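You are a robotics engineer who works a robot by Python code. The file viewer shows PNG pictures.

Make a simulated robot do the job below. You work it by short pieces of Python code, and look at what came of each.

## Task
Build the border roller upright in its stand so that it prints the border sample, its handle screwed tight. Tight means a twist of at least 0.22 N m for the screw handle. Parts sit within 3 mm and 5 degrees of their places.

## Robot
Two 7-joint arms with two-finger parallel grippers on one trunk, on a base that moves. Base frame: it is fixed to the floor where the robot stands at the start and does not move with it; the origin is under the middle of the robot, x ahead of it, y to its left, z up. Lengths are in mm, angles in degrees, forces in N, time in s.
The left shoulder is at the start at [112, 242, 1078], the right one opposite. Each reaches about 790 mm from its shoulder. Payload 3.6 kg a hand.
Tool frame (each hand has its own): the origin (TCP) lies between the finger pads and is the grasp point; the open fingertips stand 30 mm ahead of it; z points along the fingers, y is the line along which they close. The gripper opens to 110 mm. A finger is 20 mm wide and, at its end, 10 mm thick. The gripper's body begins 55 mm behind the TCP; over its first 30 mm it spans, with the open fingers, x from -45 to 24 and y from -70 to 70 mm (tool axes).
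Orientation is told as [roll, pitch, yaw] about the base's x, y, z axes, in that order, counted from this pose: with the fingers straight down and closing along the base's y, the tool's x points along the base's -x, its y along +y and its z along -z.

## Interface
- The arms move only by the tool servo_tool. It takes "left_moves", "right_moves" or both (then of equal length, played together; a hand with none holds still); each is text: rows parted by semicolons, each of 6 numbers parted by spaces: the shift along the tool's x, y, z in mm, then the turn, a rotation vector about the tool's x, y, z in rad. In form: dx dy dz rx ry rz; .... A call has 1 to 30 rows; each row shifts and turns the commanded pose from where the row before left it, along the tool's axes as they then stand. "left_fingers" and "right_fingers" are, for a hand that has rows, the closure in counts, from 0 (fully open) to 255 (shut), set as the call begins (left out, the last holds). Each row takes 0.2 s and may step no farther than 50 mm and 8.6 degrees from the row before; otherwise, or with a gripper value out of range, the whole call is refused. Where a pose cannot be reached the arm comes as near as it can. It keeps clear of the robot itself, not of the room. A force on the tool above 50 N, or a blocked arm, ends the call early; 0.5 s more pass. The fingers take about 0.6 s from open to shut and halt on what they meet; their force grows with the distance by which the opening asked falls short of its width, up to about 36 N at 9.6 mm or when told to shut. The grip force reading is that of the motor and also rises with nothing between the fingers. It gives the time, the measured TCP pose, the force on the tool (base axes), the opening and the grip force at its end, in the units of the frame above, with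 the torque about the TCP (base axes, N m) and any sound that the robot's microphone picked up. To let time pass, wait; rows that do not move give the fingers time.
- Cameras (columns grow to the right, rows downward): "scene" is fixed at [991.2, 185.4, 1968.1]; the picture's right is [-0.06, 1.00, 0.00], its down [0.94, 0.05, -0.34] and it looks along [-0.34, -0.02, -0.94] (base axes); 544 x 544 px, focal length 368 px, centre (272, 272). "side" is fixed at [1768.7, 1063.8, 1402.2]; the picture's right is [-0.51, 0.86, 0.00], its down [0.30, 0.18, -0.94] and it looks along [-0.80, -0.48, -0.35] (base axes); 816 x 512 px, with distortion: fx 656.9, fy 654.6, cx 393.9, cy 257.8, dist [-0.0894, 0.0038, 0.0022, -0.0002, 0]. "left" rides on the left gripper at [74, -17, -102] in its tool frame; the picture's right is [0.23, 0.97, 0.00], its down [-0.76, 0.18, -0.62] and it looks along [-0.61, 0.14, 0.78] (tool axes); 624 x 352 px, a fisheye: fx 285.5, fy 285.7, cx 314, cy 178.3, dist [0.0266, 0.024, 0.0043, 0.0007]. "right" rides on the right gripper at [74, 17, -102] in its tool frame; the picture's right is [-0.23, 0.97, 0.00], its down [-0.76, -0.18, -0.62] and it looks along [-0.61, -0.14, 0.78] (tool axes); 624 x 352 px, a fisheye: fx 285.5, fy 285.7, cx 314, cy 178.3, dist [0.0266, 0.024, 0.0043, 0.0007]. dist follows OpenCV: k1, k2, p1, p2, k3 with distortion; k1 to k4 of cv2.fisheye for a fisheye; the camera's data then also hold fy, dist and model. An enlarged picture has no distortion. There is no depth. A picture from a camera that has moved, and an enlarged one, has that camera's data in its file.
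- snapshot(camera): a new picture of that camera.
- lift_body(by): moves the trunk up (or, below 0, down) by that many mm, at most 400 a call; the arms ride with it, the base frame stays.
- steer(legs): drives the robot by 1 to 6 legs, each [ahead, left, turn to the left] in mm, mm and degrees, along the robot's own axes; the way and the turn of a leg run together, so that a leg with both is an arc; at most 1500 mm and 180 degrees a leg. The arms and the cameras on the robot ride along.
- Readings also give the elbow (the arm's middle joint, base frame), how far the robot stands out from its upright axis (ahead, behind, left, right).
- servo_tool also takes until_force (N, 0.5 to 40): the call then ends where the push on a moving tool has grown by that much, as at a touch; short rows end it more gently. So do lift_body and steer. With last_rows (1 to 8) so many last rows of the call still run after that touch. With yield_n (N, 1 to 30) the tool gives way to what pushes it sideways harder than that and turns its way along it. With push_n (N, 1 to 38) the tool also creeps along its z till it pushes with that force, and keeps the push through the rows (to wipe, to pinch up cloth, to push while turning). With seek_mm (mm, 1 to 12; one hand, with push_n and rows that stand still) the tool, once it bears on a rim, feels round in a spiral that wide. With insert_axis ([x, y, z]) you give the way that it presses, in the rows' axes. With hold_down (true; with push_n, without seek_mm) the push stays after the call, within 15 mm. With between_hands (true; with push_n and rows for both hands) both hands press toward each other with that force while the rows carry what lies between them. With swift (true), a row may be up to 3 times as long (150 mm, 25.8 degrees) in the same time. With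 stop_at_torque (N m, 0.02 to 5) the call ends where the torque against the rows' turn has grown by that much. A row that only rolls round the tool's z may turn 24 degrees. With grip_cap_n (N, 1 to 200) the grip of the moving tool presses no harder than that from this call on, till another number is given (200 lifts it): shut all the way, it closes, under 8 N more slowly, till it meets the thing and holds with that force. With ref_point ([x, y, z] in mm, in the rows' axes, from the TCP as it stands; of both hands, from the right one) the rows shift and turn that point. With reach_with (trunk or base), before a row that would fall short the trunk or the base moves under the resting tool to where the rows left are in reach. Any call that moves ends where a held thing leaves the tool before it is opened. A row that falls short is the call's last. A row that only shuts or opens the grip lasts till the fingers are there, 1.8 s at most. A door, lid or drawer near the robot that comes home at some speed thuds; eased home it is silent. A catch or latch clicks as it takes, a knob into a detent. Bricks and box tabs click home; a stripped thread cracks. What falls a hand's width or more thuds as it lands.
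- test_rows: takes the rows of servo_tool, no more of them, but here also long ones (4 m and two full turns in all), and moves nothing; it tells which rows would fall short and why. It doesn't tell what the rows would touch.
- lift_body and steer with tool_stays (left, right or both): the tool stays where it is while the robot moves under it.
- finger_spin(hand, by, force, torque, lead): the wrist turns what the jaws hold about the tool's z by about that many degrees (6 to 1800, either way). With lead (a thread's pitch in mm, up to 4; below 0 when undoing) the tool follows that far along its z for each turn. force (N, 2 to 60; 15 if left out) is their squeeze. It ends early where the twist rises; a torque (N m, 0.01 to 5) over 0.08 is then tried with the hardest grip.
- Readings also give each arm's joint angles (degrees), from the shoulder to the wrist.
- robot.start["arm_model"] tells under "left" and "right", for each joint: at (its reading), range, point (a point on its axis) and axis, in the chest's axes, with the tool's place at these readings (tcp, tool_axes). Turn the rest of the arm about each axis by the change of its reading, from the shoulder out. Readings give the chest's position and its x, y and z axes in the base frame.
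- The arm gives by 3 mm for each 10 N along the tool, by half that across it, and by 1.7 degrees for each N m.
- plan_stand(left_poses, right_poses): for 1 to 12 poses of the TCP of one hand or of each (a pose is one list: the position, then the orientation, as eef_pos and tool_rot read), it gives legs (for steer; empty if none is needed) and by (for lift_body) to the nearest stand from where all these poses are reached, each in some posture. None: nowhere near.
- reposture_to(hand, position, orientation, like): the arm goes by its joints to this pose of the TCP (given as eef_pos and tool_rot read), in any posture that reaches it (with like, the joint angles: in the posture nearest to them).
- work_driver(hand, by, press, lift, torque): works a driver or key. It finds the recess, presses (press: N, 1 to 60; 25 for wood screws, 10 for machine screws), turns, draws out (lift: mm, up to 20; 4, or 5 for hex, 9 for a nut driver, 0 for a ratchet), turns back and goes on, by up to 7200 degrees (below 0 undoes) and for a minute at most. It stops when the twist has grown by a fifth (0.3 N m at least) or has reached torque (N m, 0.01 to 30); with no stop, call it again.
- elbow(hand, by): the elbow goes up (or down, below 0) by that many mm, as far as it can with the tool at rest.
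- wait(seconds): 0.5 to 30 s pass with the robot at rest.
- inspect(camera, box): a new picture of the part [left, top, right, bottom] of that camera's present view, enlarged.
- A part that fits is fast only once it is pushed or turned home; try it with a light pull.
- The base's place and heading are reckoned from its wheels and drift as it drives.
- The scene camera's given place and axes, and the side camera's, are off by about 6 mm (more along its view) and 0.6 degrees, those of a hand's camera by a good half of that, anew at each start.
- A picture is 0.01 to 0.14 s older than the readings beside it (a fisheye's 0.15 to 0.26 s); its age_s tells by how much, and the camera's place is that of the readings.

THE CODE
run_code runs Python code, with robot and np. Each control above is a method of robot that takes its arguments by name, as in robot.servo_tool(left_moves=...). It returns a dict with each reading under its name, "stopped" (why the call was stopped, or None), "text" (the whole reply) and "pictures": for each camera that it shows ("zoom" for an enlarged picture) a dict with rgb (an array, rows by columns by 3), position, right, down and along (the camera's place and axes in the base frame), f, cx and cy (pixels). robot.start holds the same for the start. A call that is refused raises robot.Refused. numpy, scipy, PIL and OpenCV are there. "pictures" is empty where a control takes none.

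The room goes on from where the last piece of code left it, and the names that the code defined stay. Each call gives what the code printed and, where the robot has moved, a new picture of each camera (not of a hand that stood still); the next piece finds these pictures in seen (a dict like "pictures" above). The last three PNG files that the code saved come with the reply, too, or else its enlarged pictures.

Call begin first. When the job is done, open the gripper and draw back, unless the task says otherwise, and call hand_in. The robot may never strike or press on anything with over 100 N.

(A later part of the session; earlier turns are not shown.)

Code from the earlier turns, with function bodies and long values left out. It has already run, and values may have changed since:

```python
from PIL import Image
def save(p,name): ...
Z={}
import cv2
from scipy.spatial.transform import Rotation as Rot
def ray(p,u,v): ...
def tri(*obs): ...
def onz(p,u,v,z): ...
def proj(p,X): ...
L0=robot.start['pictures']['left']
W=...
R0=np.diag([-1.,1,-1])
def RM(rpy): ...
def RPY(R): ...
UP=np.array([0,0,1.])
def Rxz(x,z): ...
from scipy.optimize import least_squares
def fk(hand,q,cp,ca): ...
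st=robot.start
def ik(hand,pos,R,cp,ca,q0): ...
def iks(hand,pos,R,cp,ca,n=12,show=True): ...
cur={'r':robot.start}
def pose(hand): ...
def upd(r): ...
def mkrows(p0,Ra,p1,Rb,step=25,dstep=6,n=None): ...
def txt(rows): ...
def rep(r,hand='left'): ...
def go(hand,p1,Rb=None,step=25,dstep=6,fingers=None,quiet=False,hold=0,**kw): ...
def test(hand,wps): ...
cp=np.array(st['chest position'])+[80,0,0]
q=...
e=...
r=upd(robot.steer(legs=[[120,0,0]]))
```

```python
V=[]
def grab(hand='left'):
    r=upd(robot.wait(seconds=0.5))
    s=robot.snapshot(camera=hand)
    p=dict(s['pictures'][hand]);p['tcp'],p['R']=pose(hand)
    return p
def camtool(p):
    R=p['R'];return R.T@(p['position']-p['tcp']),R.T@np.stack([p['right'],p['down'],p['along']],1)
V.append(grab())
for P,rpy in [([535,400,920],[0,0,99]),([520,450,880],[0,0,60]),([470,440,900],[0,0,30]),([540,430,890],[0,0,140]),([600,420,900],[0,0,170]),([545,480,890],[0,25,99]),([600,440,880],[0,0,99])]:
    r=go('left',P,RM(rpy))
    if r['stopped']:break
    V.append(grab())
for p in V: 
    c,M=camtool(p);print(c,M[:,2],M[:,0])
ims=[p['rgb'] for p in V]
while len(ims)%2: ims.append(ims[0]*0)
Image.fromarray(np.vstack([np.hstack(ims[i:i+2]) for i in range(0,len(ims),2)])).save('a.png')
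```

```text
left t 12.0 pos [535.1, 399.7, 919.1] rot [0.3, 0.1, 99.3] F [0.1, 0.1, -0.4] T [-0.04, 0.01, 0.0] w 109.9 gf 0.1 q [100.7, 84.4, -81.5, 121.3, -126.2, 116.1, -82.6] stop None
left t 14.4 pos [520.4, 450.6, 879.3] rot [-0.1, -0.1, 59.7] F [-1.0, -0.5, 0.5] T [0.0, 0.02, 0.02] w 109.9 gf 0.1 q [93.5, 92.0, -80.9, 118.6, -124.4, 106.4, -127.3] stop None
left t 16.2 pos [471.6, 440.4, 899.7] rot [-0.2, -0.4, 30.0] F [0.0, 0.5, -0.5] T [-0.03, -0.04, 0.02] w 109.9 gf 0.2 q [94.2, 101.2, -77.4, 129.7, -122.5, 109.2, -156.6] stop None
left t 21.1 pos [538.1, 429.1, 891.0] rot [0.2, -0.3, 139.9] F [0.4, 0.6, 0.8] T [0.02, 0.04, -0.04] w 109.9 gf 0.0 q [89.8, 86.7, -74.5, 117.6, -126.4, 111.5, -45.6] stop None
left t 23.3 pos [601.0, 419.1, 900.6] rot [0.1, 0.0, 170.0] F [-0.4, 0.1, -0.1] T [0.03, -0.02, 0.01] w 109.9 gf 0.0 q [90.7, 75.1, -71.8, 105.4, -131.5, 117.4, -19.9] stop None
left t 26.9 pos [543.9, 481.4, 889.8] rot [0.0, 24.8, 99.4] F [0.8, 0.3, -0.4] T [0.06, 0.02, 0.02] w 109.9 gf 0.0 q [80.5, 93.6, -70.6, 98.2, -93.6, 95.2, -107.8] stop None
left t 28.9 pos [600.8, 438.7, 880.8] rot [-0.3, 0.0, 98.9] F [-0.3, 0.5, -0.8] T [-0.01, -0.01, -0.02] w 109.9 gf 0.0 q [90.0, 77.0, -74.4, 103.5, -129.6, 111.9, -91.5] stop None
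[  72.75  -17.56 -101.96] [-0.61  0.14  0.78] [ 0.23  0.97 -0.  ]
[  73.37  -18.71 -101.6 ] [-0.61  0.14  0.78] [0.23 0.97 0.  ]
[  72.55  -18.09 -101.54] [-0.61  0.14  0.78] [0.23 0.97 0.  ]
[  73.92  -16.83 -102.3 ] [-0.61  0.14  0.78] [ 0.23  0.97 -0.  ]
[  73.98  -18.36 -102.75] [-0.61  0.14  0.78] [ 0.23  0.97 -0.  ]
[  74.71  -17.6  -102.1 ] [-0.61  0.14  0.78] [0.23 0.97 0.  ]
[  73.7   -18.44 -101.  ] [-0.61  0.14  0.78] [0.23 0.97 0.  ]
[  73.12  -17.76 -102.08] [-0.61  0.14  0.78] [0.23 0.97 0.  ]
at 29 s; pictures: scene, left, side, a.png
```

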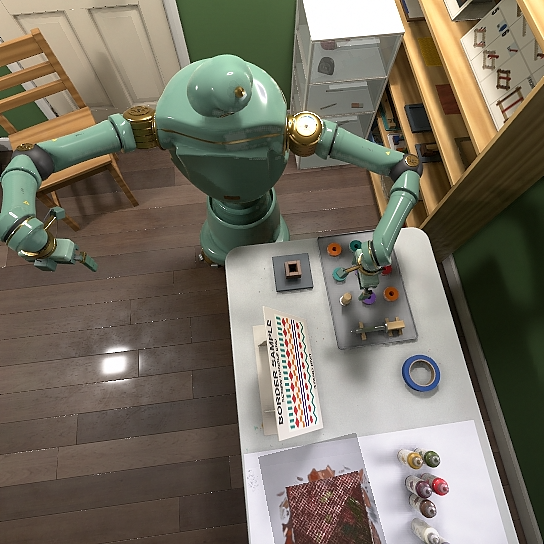

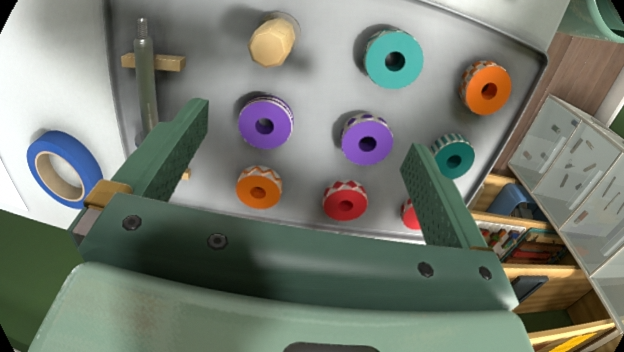

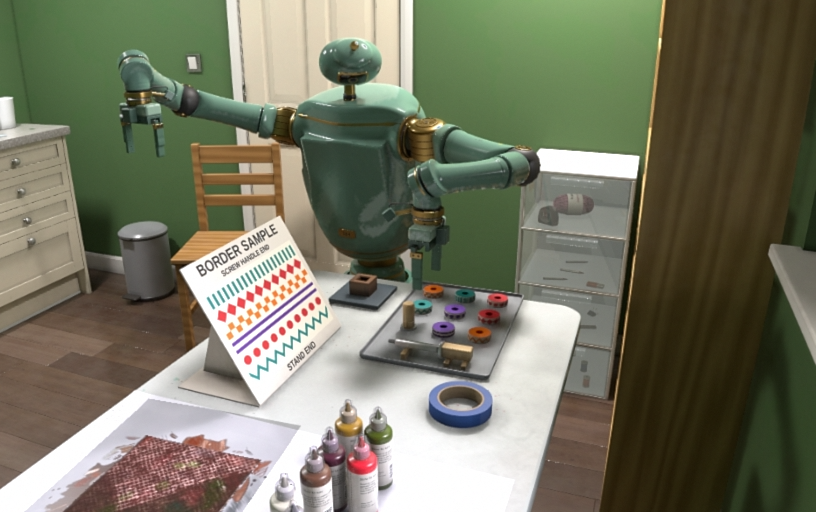

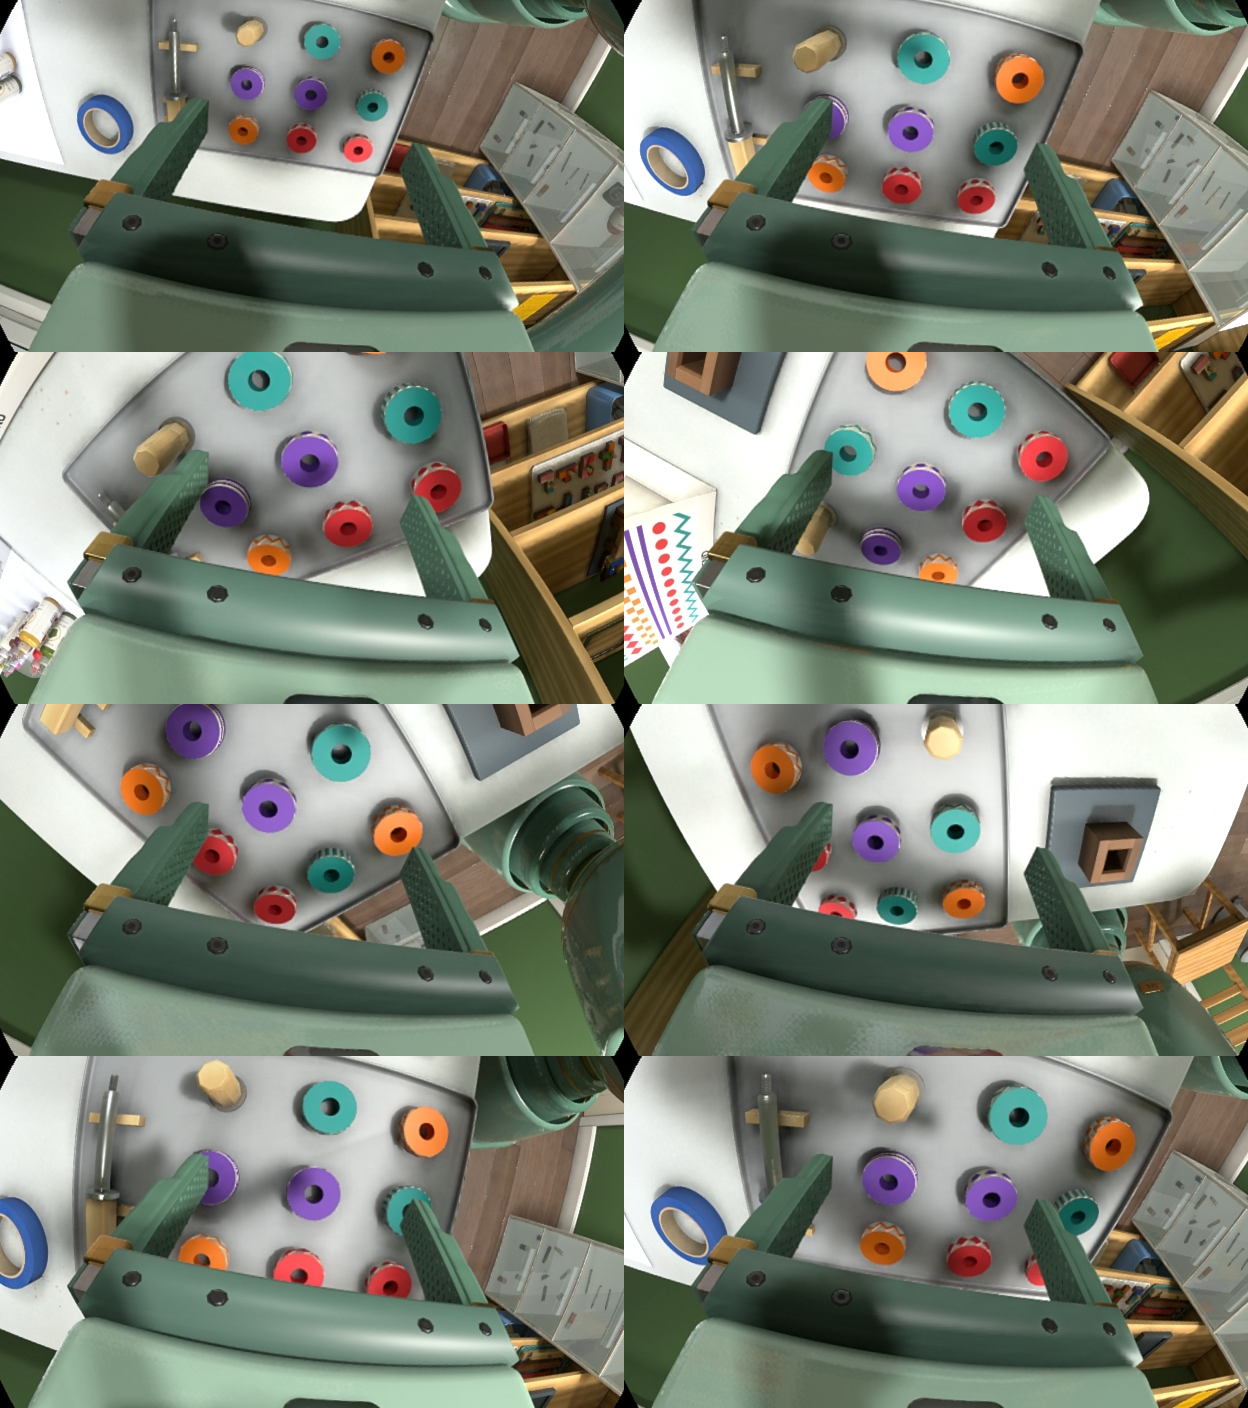

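```python
from scipy.ndimage import map_coordinates
def samp(p,X):
    uv=proj(p,X.reshape(-1,3));im=p['rgb'].astype(float)
    out=np.stack([map_coordinates(im[...,c],[uv[:,1]-OFF,uv[:,0]-OFF],order=1,cval=np.nan) for c in range(3)],1)
    return out.reshape(X.shape)
OFF=0.5
def rect(p,c,half=35,res=0.25,ex=np.array([0,1.,0]),ey=np.array([1.,0,0])):
    g=np.arange(-half,half,res)+res/2
    X=np.array(c,float)+g[None,:,None]*ex+g[:,None,None]*ey
    return np.nan_to_num(samp(p,X)).astype(np.uint8)
def circfit(P,w=None):
    c=P.mean(0);r=np.linalg.norm(P-c,axis=1).mean()
    s=least_squares(lambda x:np.linalg.norm(P-x[:2],axis=1)-x[2],[*c,r],loss='cauchy',f_scale=0.3)
    return s.x,np.abs(s.fun)
def holefit(p,c,r0=3,r1=15,it=3):
    c=np.array(c,float);ang=np.linspace(0,2*np.pi,72,endpoint=False);rr=np.arange(r0,r1+3,0.1)
    for k in range(it):
        X=c+np.stack([np.cos(ang)[:,None]*rr,np.sin(ang)[:,None]*rr,0*ang[:,None]*rr],2)
        I=samp(p,X)
        if np.isnan(I).any(): return None
        ref=np.median(I[:,-30:],axis=1);d=np.linalg.norm(I-ref[:,None],axis=2);P=[]
        for i in range(len(ang)):
            th0=0.3*np.linalg.norm(ref[i])
            j=np.where(d[i,:-30]>th0*0.6)[0]
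            if len(j)==0: continue
            j=j[-1];pk=d[i,max(0,j-15):j+1].max();jj=np.where(d[i,:min(j+12,len(rr))]>pk/2)[0][-1]
            P.append(X[i,jj,:2])
        if len(P)<40: return None
        x,res=circfit(np.array(P));c[:2]=x[:2]
    return c,x[2],(res<0.5).sum()/72
WP={k:tri((Z['s1'],*s),(Z['t1'],*t),(L0,*l))[0] for k,(s,t,l) in W.items()}
for k in WP: WP[k][2]=764
obs=[];tiles=[]
for i,p in enumerate(V):
    row=[]
    for k in WP:
        h=holefit(p,WP[k]);im=rect(p,WP[k],32,0.5).copy()
        if h is not None and h[2]>0.8 and 6.5<h[1]<10:
            obs.append((i,k,proj(p,h[0])[0],h[1]));d=(h[0]-WP[k]+32)/0.5-0.5
            cv2.circle(im,(int(d[1]*16),int(d[0]*16)),int(h[1]*32),(255,255,0),1,cv2.LINE_AA,4)
        row.append(im)
    tiles.append(np.hstack(row))
Image.fromarray(np.vstack(tiles)).save('a.png');print(len(obs),np.median([o[3] for o in obs]))
```

```text
32 8.205873953558001
at 29 s; pictures: a.png
```

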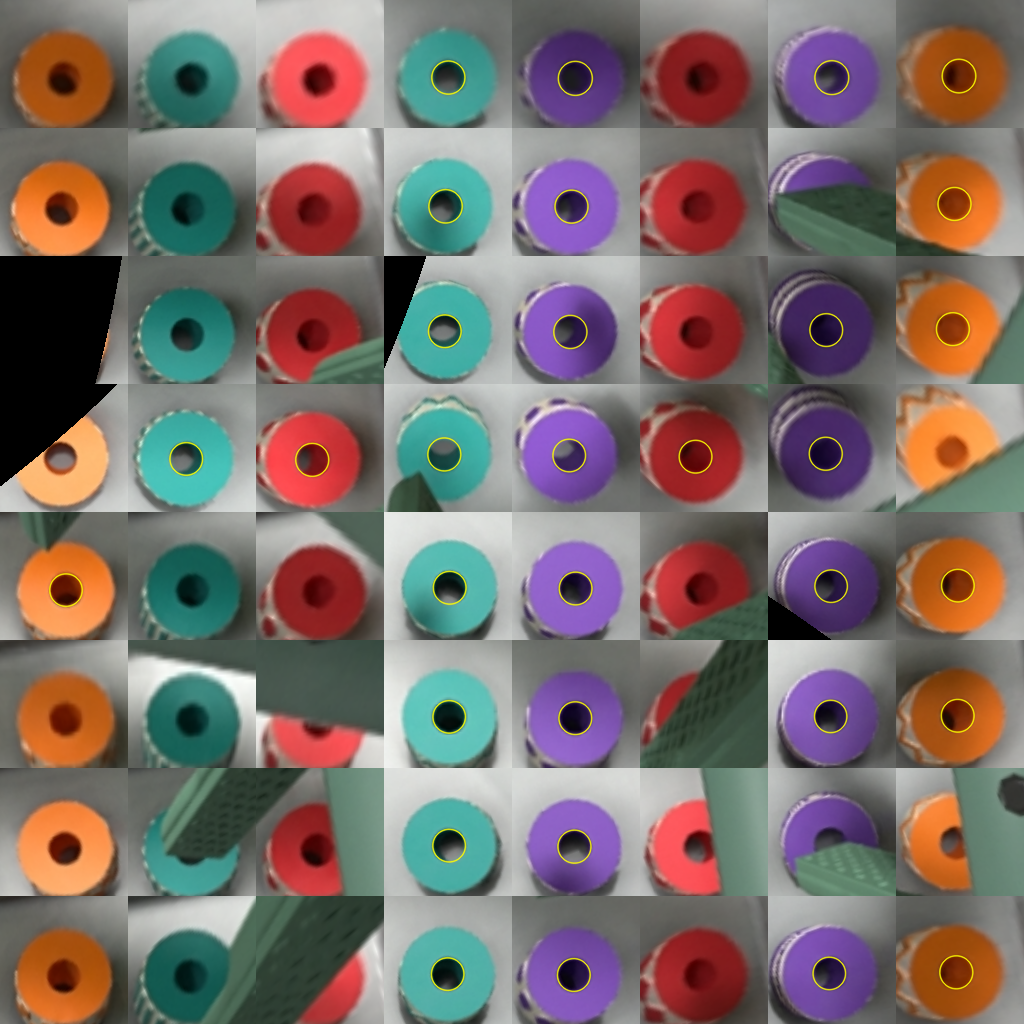

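```python
for k in WP: WP[k]=WP[k]+[7,-1,0]
obs=[]
for i,p in enumerate(V):
    for k in WP:
        h=holefit(p,WP[k],r1=13)
        if h is not None and h[2]>0.85 and 7<h[1]<9.5: obs.append((i,k,proj(p,h[0])[0],h[1]))
print(len(obs))
names=list(WP)
def corr(p,x,dx=np.zeros(6)):
    # x: offset (camera axes) and rotation (camera axes); dx: per-view pose noise in the base frame
    M=np.stack([p['right'],p['down'],p['along']],1);U,_,Vt=np.linalg.svd(M);M=U@Vt
    q=dict(p);q['position']=p['position']+M@x[:3]+dx[:3]
    M2=Rot.from_rotvec(dx[3:]).as_matrix()@M@Rot.from_rotvec(x[3:6]).as_matrix()
    q['right'],q['down'],q['along']=M2.T;return q
def ba(sp,sr):
    def f(x):
        P=x[6:22].reshape(8,2);z=x[22];D=x[23:].reshape(-1,6)
        Q=[corr(p,x[:6],D[i]) for i,p in enumerate(V)]
        res=[(proj(Q[i],[*P[names.index(k)],z])[0]-uv)/0.15 for i,k,uv,_ in obs]
        return np.r_[np.ravel(res),x[:3]/3,x[3:6]/0.006,(D[:,:3]/sp).ravel(),(D[:,3:]/sr).ravel()]
    x0=np.r_[np.zeros(6),np.array([WP[k][:2] for k in names]).ravel(),764,np.zeros(6*len(V))]
    s=least_squares(f,x0,x_scale='jac');x=s.x
    cov=np.linalg.inv(s.jac.T@s.jac)
    print('cam',x[:3],np.degrees(x[3:6]),'sd',np.sqrt(np.diag(cov))[:3],'rms px',np.sqrt(np.mean(s.fun[:2*len(obs)]**2))*0.15,'z',x[22],np.sqrt(cov[22,22]))
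    print(x[6:22].reshape(8,2).T);D=x[23:].reshape(-1,6);print(np.c_[D[:,:3],np.degrees(D[:,3:])])
    return x
x1=ba(0.01,0.00002);x2=ba(0.4,0.002)
```

```text
48
cam [ 1.    1.27 -1.95] [ 0.11  0.21 -0.21] sd [0.15 0.18 0.25] rms px 0.3283919821979892 z 761.7130317354464 0.20810783837454114
[[454.39 438.66 422.91 547.72 532.   516.26 624.98 609.51]
 [379.52 458.07 536.44 398.3  476.72 554.93 495.34 573.7 ]]
[[-0.   -0.01 -0.   -0.    0.    0.  ]
 [-0.01  0.01  0.01  0.    0.    0.  ]
 [-0.01  0.01  0.    0.    0.    0.  ]
 [ 0.01 -0.    0.   -0.   -0.   -0.  ]
 [ 0.01 -0.01 -0.   -0.   -0.    0.  ]
 [-0.    0.01  0.    0.    0.   -0.  ]
 [-0.   -0.    0.   -0.    0.   -0.  ]
 [ 0.01 -0.   -0.01 -0.   -0.   -0.  ]]
cam [ 1.96  0.64 -1.14] [ 0.12 -0.04 -0.15] sd [0.59 0.97 1.35] rms px 0.05903280348265537 z 760.9824493329456 1.4813298955962335
[[454.63 439.19 423.61 547.81 532.34 516.83 625.42 610.08]
 [379.71 458.17 536.42 398.16 476.53 554.71 494.89 573.33]]
[[-0.08 -0.2   0.02 -0.07  0.06 -0.  ]
 [-0.25  0.04  0.01  0.02  0.09 -0.07]
 [ 0.11  0.06 -0.1   0.03 -0.02 -0.  ]
 [ 0.17  0.02  0.39 -0.04 -0.1  -0.01]
 [ 0.22 -0.18  0.05 -0.06 -0.05  0.02]
 [-0.1   0.27 -0.17  0.01  0.01  0.07]
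 [-0.11  0.06  0.1   0.03  0.02 -0.01]
 [ 0.05 -0.06 -0.3  -0.03 -0.11  0.  ]]
at 29 s; pictures: none, as the robot has not moved
```

```python
x3=ba(0.25,0.0012);CAL=x3[:6].copy()
for i,k in enumerate(names): WP[k]=np.array([*x3[6+2*i:8+2*i],x3[22]])
def zoom(cam,box):
    p=dict(robot.inspect(camera=cam,box=[int(b) for b in box])['pictures']['zoom'])
    return corr(p,CAL) if cam=='left' else p
def G():
    return corr(grab(),CAL)
SV=[]
for P,rpy in [([540,310,900],[0,0,99]),([540,270,870],[0,25,99]),([530,200,880],[0,0,99])]:
    r=go('left',P,RM(rpy))
    if r['stopped']:break
    SV.append(G())
Image.fromarray(np.hstack([rect(p,[547,235,792],45,0.2) for p in SV])).save('a.png')
Image.fromarray(np.vstack([p['rgb'] for p in SV])).save('b.png')
```

```text
cam [ 1.95  0.97 -1.4 ] [ 0.12 -0.02 -0.19] sd [0.48 0.68 0.98] rms px 0.06587979447785816 z 761.375905417092 0.9908498074547532
[[454.64 439.12 423.5  547.79 532.26 516.68 625.33 609.93]
 [379.75 458.2  536.41 398.27 476.63 554.79 495.06 573.53]]
[[-0.1  -0.15  0.01 -0.06  0.06  0.01]
 [-0.22  0.07  0.03  0.02  0.09 -0.05]
 [ 0.05  0.08 -0.05  0.03 -0.01 -0.  ]
 [ 0.13 -0.04  0.28 -0.02 -0.09 -0.01]
 [ 0.2  -0.17  0.02 -0.05 -0.05  0.01]
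 [-0.08  0.2  -0.1   0.04  0.    0.04]
 [-0.09  0.03  0.06  0.01  0.03 -0.  ]
 [ 0.1  -0.02 -0.26 -0.02 -0.09  0.  ]]
left t 31.0 pos [538.0, 310.2, 899.7] rot [0.0, -0.2, 99.0] F [0.1, -0.5, 0.3] T [-0.02, 0.02, -0.02] w 109.9 gf 0.0 q [90.0, 71.8, -71.3, 128.3, -131.3, 119.3, -65.9] stop None
left t 32.8 pos [539.6, 272.5, 869.1] rot [0.1, 25.0, 99.0] F [-0.7, -0.6, 0.0] T [0.01, 0.02, -0.01] w 109.9 gf 0.0 q [72.5, 78.9, -63.1, 127.5, -106.6, 82.0, -59.8] stop None
left t 34.7 pos [530.3, 198.6, 881.3] rot [0.0, 0.0, 99.0] F [0.0, 0.4, -1.1] T [0.01, 0.01, 0.03] w 109.9 gf 0.1 q [91.0, 52.5, -76.5, 131.0, -135.6, 120.3, -44.8] stop None
at 35 s; pictures: scene, left, side, a.png, b.png
```

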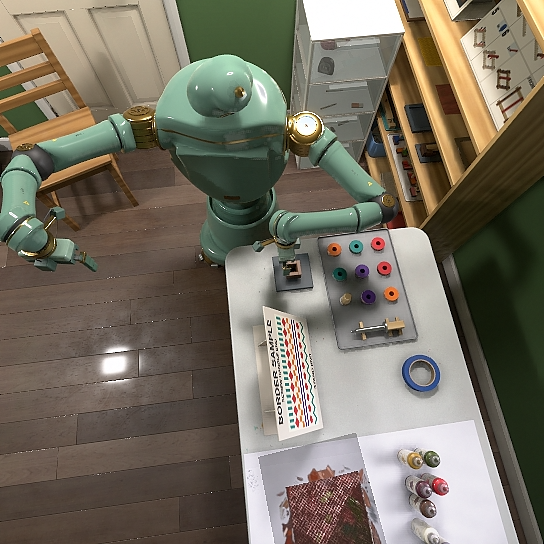

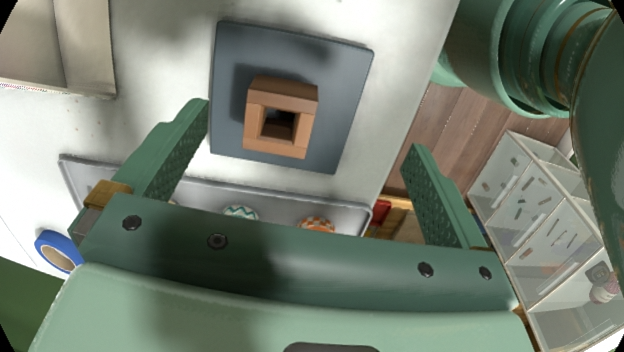

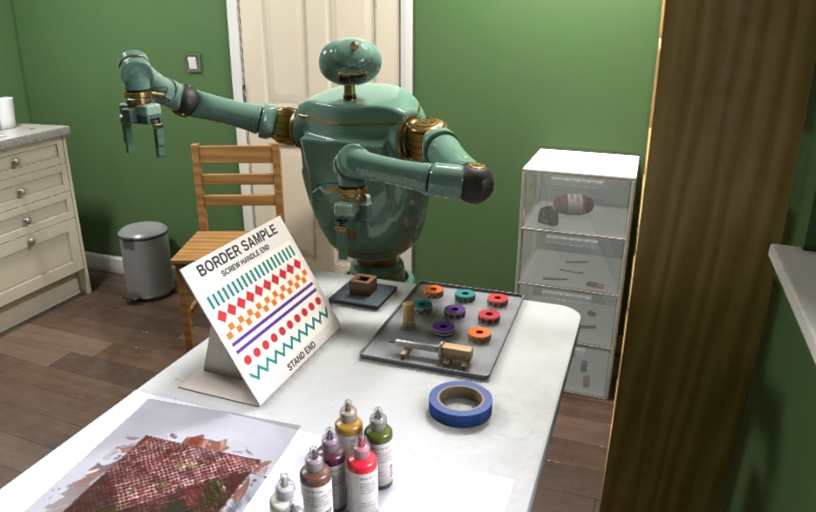

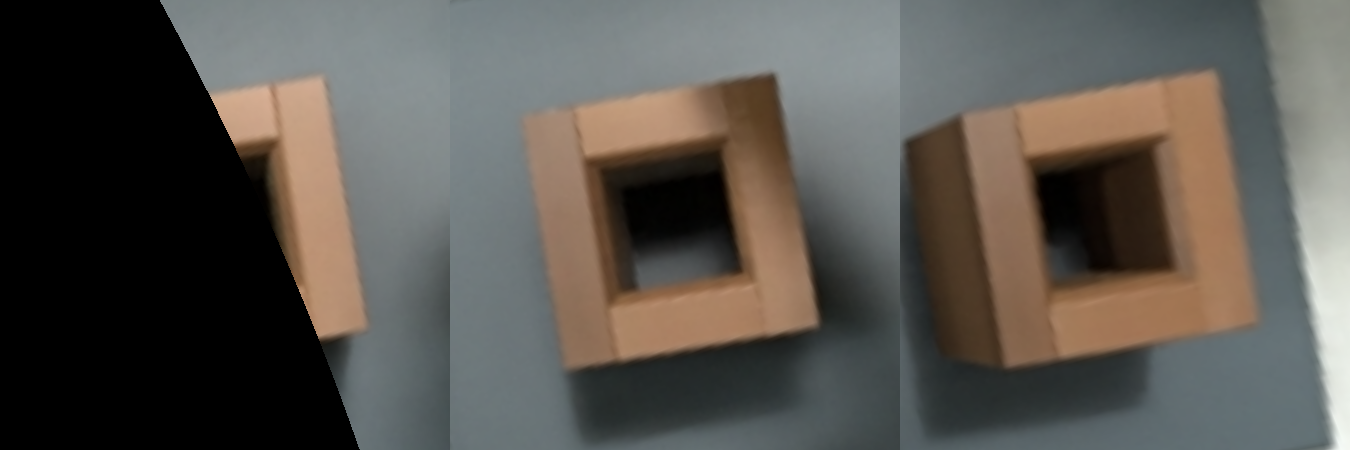

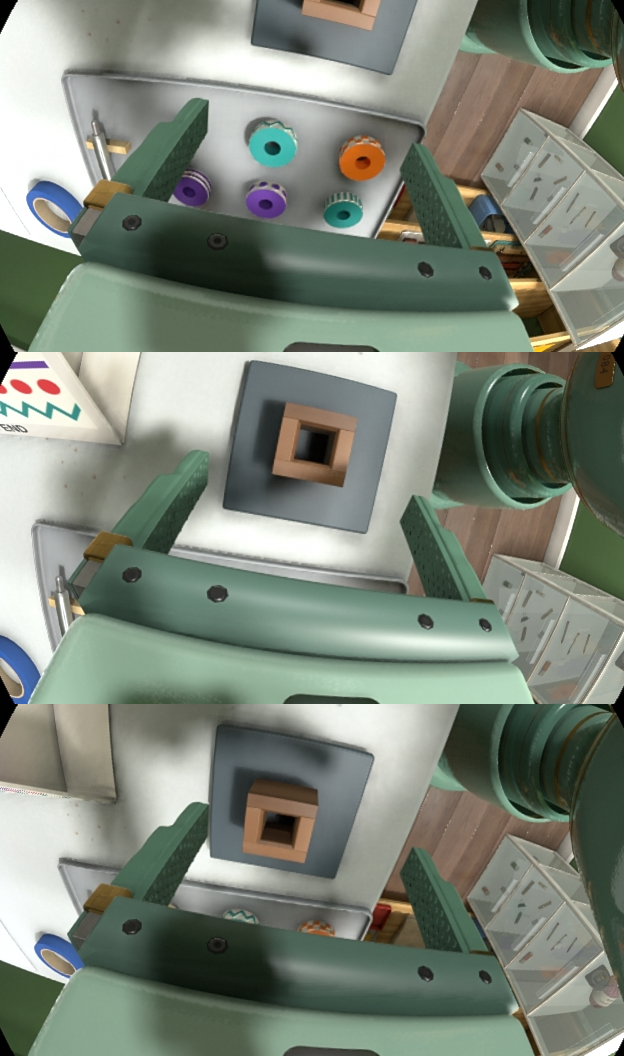

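```python
def unrect(p,c,half,res,col,row,ex=np.array([0,1.,0]),ey=np.array([1.,0,0])):
    X=np.array(c,float)+(-half+res*(col+.5))*ex+(-half+res*(row+.5))*ey
    return (p,*proj(p,X)[0])
c=[547,235,792];Cs=[]
for o in [[(1,73,116),(2,63,114)],[(1,325,72),(2,315,69),(0,324,75)],[(1,370,327),(2,359,324),(0,368,329)],[(1,116,370),(2,104,368)]]:
    X,e=tri(*[unrect(SV[i],c,45,.2,u,v) for i,u,v in o]);Cs.append(X);print(X,e)
Cs=np.array(Cs);SOCK=Cs.mean(0);d=(Cs[1]-Cs[0])+(Cs[2]-Cs[3]);d2=(Cs[3]-Cs[0])+(Cs[2]-Cs[1])
print(SOCK,np.degrees(np.arctan2(d[1],d[0])),np.degrees(np.arctan2(d2[1],d2[0])),np.linalg.norm(d)/2,np.linalg.norm(d2)/2)
AV=[]
go('left',[560,350,920],RM([0,0,101]))
for P,rpy in [([690,480,880],[0,0,101]),([720,560,870],[0,10,101]),([730,510,840],[0,0,101])]:
    r=go('left',P,RM(rpy))
    if r['stopped']:break
    AV.append(G())
ta=np.radians(101.3);ea=np.array([np.cos(ta),np.sin(ta),0]);eb=np.array([np.sin(ta),-np.cos(ta),0])
Image.fromarray(np.vstack([rect(p,[732,520,768],110,0.2,ea,eb)[350:750] for p in AV])).save('a.png')
```

```text
[524.53 203.94 788.78] [0.19 0.19]
[515.75 255.16 788.68] [0.02 0.57 0.55]
[567.52 264.22 788.62] [0.13 0.47 0.4 ]
[576.21 212.57 788.14] [0.17 0.17]
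[546.   233.97 788.56] 99.64711239652391 9.70059975490236 52.1681998414552 52.478105107038886
left t 37.1 pos [563.0, 350.6, 919.4] rot [0.3, 0.0, 100.7] F [0.6, -0.3, 0.3] T [0.0, 0.04, 0.0] w 109.9 gf 0.0 q [97.2, 74.3, -75.7, 120.2, -129.0, 120.1, -74.5] stop None
left t 39.1 pos [687.9, 480.9, 879.3] rot [-0.1, -0.1, 101.2] F [-0.7, 0.3, 0.2] T [-0.02, 0.03, -0.03] w 109.9 gf 0.1 q [97.1, 62.6, -80.3, 73.7, -130.9, 112.0, -104.6] stop None
left t 40.8 pos [720.4, 556.4, 870.5] rot [0.2, 10.0, 101.2] F [-0.5, 0.6, 0.1] T [0.03, 0.01, 0.0] w 109.9 gf 0.0 q [99.3, 49.8, -80.6, 29.5, -122.5, 111.3, -135.6] stop None
left t 42.4 pos [728.3, 509.3, 840.0] rot [0.2, 0.0, 100.8] F [-0.5, 0.2, -0.5] T [0.05, 0.0, 0.0] w 109.9 gf 0.0 q [95.1, 52.3, -81.7, 50.6, -128.1, 105.3, -114.4] stop None
at 43 s; pictures: scene, left, side, a.png
```

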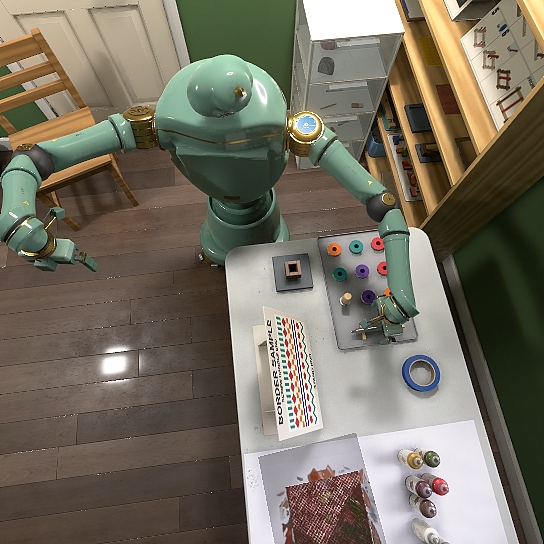

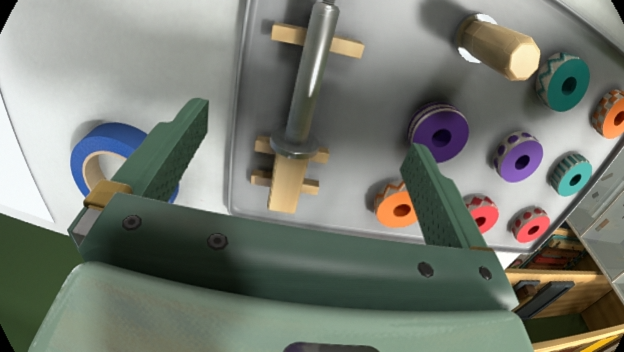

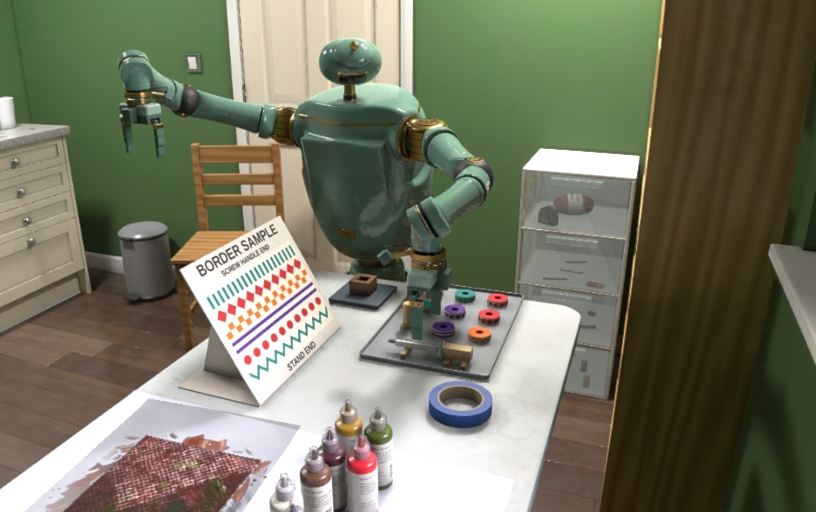

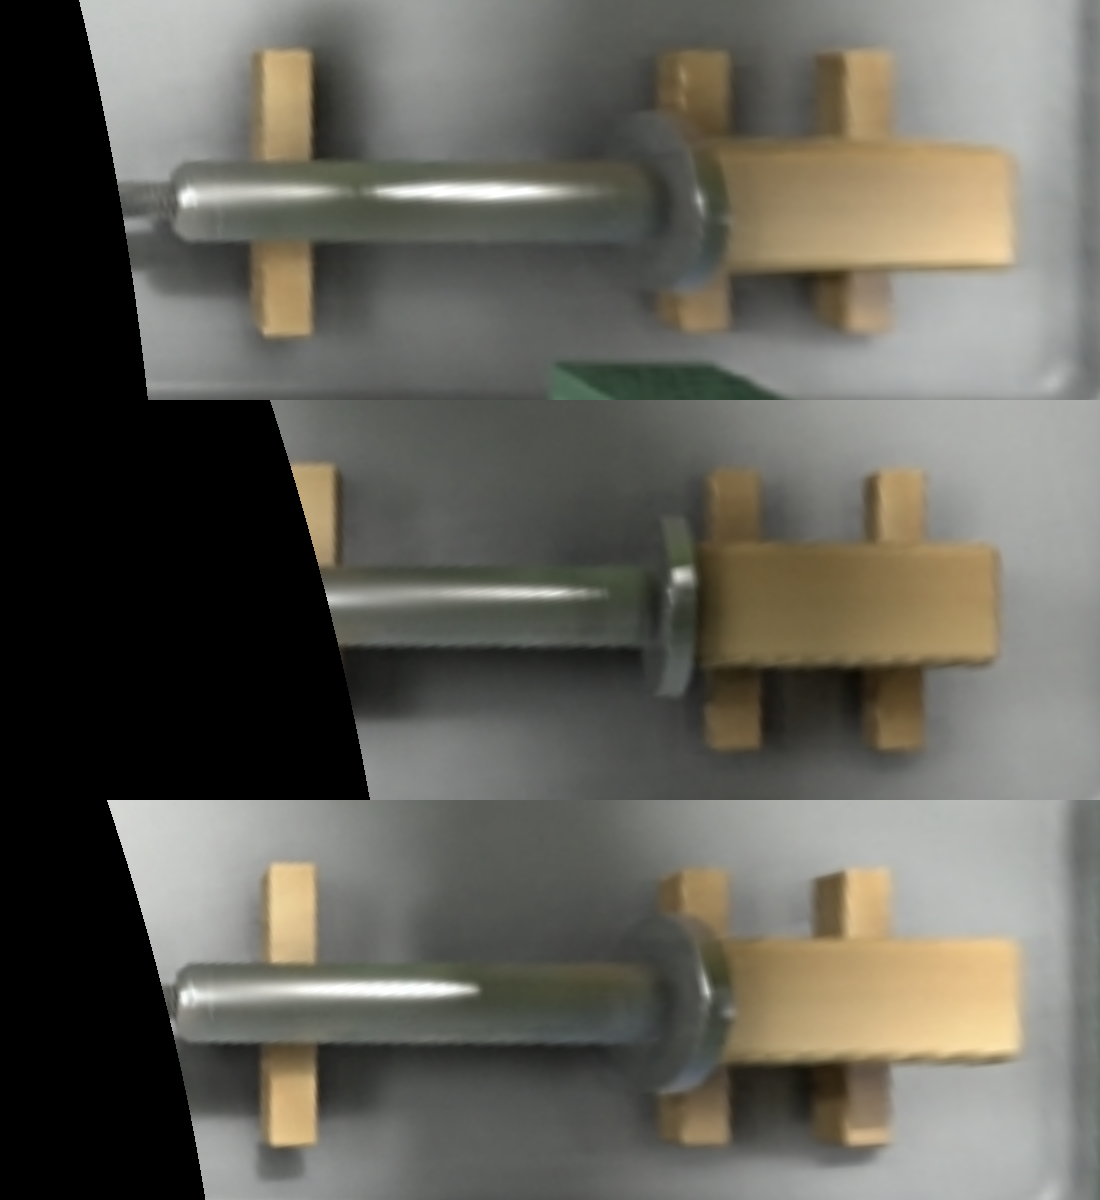

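```python
c=np.array([732,520,768.])
def loc(X): X=np.array(X)-c;return np.array([X@ea,X@eb,X[2]+768])
for p in AV: print('cam',loc(p['position']))
def ur(i,u,v): return unrect(AV[i],c,110,.2,u,v-400*i+350,ea,eb)
for nm,o in [('end corner far',[(0,1012,265),(1,997,662),(2,1020,1060)]),('end corner near',[(0,1012,152),(1,997,547),(2,1019,942)]),('flange',[(0,682,201),(1,667,606),(2,680,1004)]),('rail',[(0,311,336),(2,316,1144)]),('rail',[(0,311,51),(1,333,465),(2,314,865)]),('rail3',[(0,891,331),(1,923,749),(2,888,1143)])]:
    X,e=tri(*[ur(*k) for k in o]);print(nm,loc(X),e)
# shaft axis: planes through the cameras
A=[];b=[]
for i,v in [(0,201.5),(1,607),(2,1004.5)]:
    o,d=ray(*ur(i,500,v));ol=loc(o);dl=np.array([d@eb,d[2]]);n=np.array([-dl[1],dl[0]]);n/=np.linalg.norm(n);A.append(n);b.append(n@ol[1:])
print(np.linalg.lstsq(np.array(A),np.array(b),rcond=None))
t=np.radians(20);aa=-ea
Rg=Rxz(aa,-np.cos(t)*UP-np.sin(t)*aa)
hs=np.array([np.sin(np.radians(9.67)),-np.cos(np.radians(9.67)),0]);Ri=Rxz(UP,np.cos(t)*hs-np.sin(t)*UP)
print(RPY(Rg),RPY(Ri))
test('left',[([733,510,840],Rg),([733,510,778],Rg),([733,510,900],Rg),([620,420,960],RM([0,25,100])),([546,280,940],Ri),([546,250,850],Ri)])
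```

```text
cam [-105.58  -34.6   983.08]
cam [-15.99  12.12 986.37]
cam [-84.15  10.89 944.  ]
end corner far [ 86.26  12.03 775.13] [0.53 0.49 0.43]
end corner near [ 85.94 -10.2  775.46] [0.28 0.47 0.43]
flange [ 23.32   0.75 772.27] [1.26 0.96 0.41]
rail [-44.96  29.92 758.71] [0.24 0.24]
rail [-44.67 -29.26 756.44] [0.19 0.3  0.12]
rail3 [ 81.25  30.76 752.16] [0.12 0.43 0.47]
(array([  1.04, 764.11]), array([0.14]), np.int32(2), array([1.72, 0.17]))
[ -0.  -20.  101.3] [ 0.   70.   99.67]
every row is in reach
at 43 s; pictures: scene, side
```

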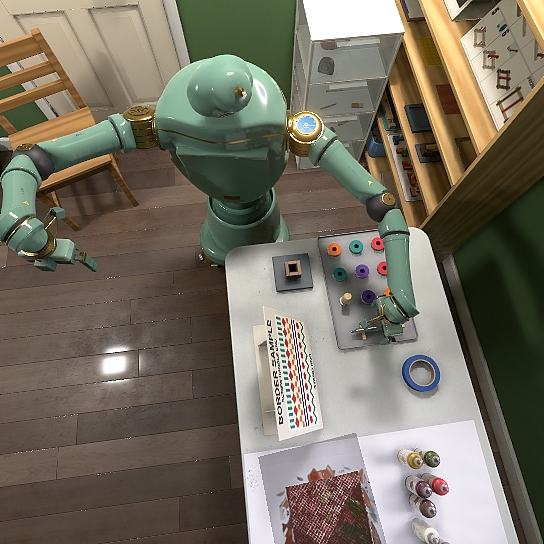

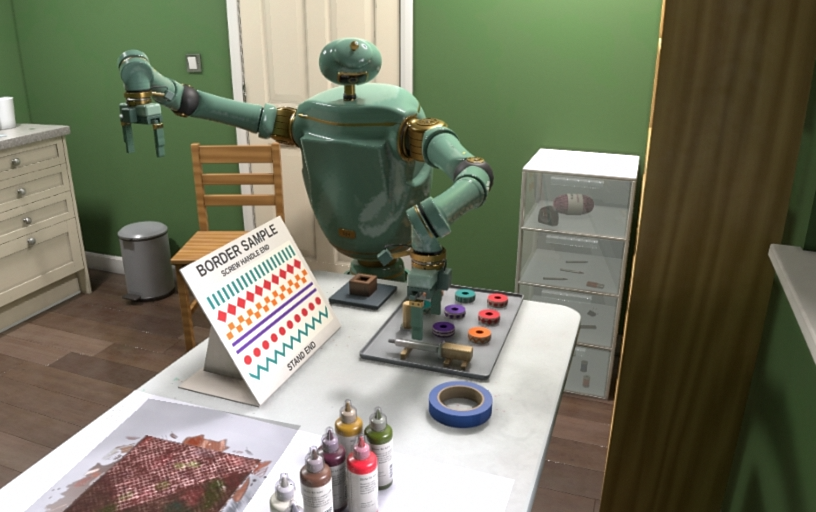

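```python
def cnt(w): return int(round(255*(1-w/110)))
def fine(hand,P,R,tol=1.0,n=2,**kw):
    for i in range(n):
        p0,Ra=pose(hand)
        if np.linalg.norm(p0-P)<tol and np.degrees(Rot.from_matrix(Ra.T@R).magnitude())<0.4: break
        r=go(hand,P,R,step=5,quiet=True,**kw)
    rep(cur['r'],hand)
GP=c+ea*(-4)+eb*1.0;GP[2]=764.5
Tg=GP-18*Rg[:,2]
r=go('left',Tg+[0,0,45],Rg,fingers=cnt(48),step=15,dstep=4)
p=G()
def over(p,segs,scale=2,col=(255,255,0)):
    im=cv2.resize(p['rgb'],None,fx=scale,fy=scale,interpolation=cv2.INTER_CUBIC)
    for s in segs:
        s=np.array(s,float)
        if len(s)==2: s=np.linspace(s[0],s[1],12)
        uv=(proj(p,s)*scale-0.5)*16
        cv2.polylines(im,[uv.astype(np.int32)],False,col,1,cv2.LINE_AA,4)
    return im
segs=[[GP-70*ea+s*7.5*eb,GP+25*ea+s*7.5*eb] for s in(-1,1)]+[[GP-20*eb,GP+20*eb]]
Image.fromarray(over(p,segs)).save('a.png')
```

```text
left t 44.5 pos [736.9, 511.7, 826.7] rot [-0.3, -20.1, 101.8] F [0.9, 0.2, 0.7] T [0.01, -0.01, 0.01] w 47.6 gf 0.0 q [97.0, 47.1, -91.4, 53.3, -142.8, 106.1, -103.8] stop None
at 45 s; pictures: scene, left, side, a.png
```

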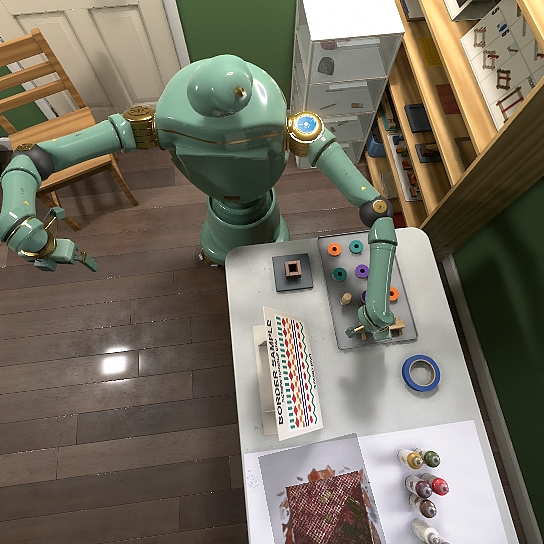

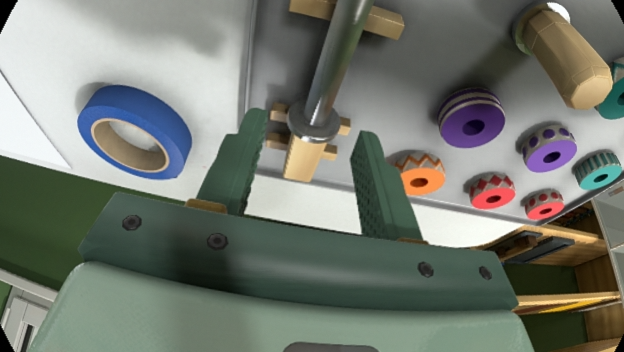

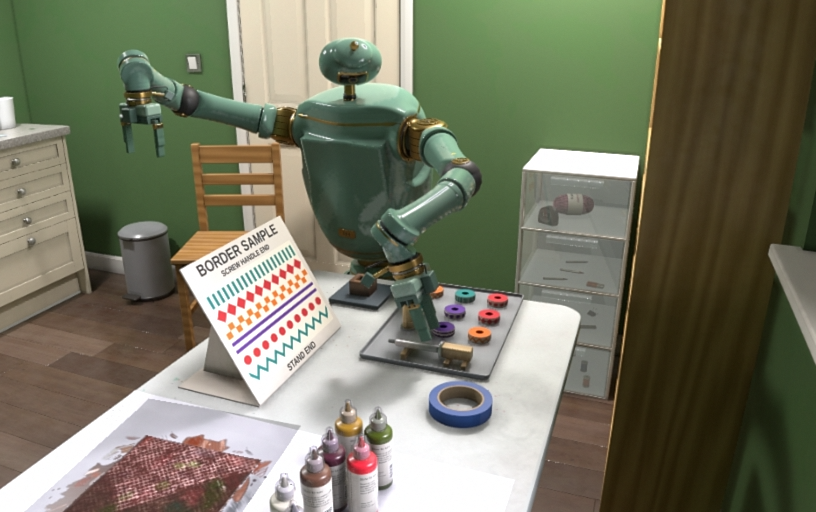

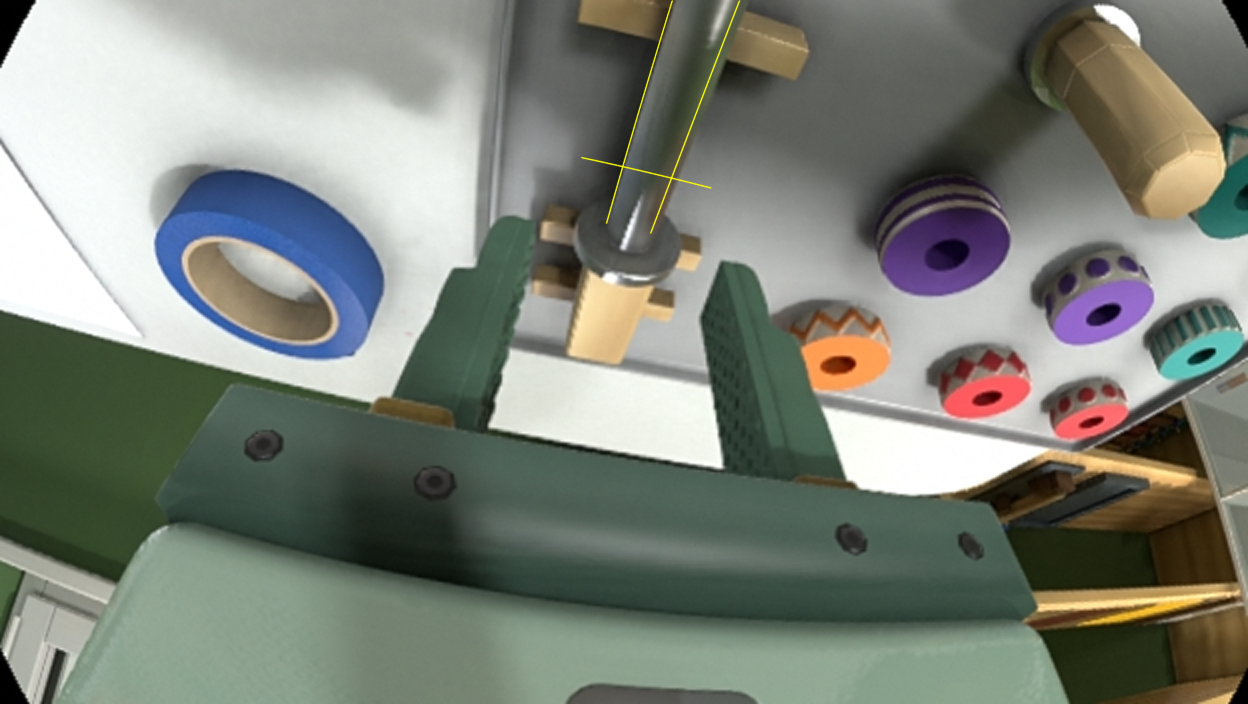

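```python
al=[camtool(corr(p,CAL)) for p in V]+[camtool(p) for p in SV+AV+[p]]
C0=np.mean([x[0] for x in al],0);M0=Rot.from_matrix([x[1] for x in al]).mean().as_matrix()
print(C0,np.std([x[0] for x in al],0),np.degrees(np.std([Rot.from_matrix(M0.T@x[1]).as_rotvec() for x in al],0)))
def pose_read(hand):
    r=cur['r'];return np.array(r[hand+'_eef_pos'],float),RM(r[hand+'_tool_rot'])
def pose_cam(p):
    R=np.stack([p['right'],p['down'],p['along']],1)@M0.T
    return p['position']-R@C0,R
def pose(hand):
    if hand!='left': return pose_read(hand)
    r=cur['r'];pc=r.get('pictures',{}).get('left')
    if pc is None: pc=robot.snapshot(camera='left')['pictures']['left']
    return pose_cam(corr(pc,CAL))
def show(hand='left'):
    P,R=pose(hand);print('   est',P,RPY(R))
show();print('target',Tg,RPY(Rg))
r=go('left',Tg+[0,0,15],Rg,step=8,until_force=5);show()
r=go('left',Tg,Rg,step=4,until_force=4);show()
p=G();show()
segs=[[GP-70*ea+s*7.5*eb,GP+25*ea+s*7.5*eb] for s in(-1,1)]+[[GP-20*eb,GP+20*eb]]
Image.fromarray(over(p,segs)).save('a.png')
save(zoom('side',[365,290,501,375]),'b.png')
```

```text
[  74.2   -16.59 -103.62] [0.77 0.81 0.53] [0.07 0.06 0.06]
   est [736.4  513.16 826.23] [ -0.29 -20.05 101.7 ]
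target [734.97 510.24 781.41] [ -0.  -20.  101.3]
left t 46.7 pos [734.0, 508.5, 796.5] rot [-0.2, -20.1, 101.2] F [-0.7, 0.3, -0.7] T [0.0, -0.03, 0.0] w 47.6 gf 0.0 q [93.4, 46.3, -90.5, 52.6, -142.0, 102.2, -101.4] stop None
   est [735.44 509.6  796.34] [ -0.21 -20.16 101.17]
left t 47.8 pos [734.6, 510.4, 782.0] rot [0.3, -20.2, 101.0] F [0.7, -0.3, 0.4] T [0.03, -0.01, -0.01] w 47.6 gf 0.1 q [91.7, 45.2, -90.2, 50.3, -141.4, 100.5, -101.4] stop None
   est [734.13 511.37 780.84] [  0.34 -20.17 101.03]
   est [734.18 511.29 781.25] [  0.3  -20.19 101.04]
at 48 s; pictures: scene, left, side, a.png, b.png
```

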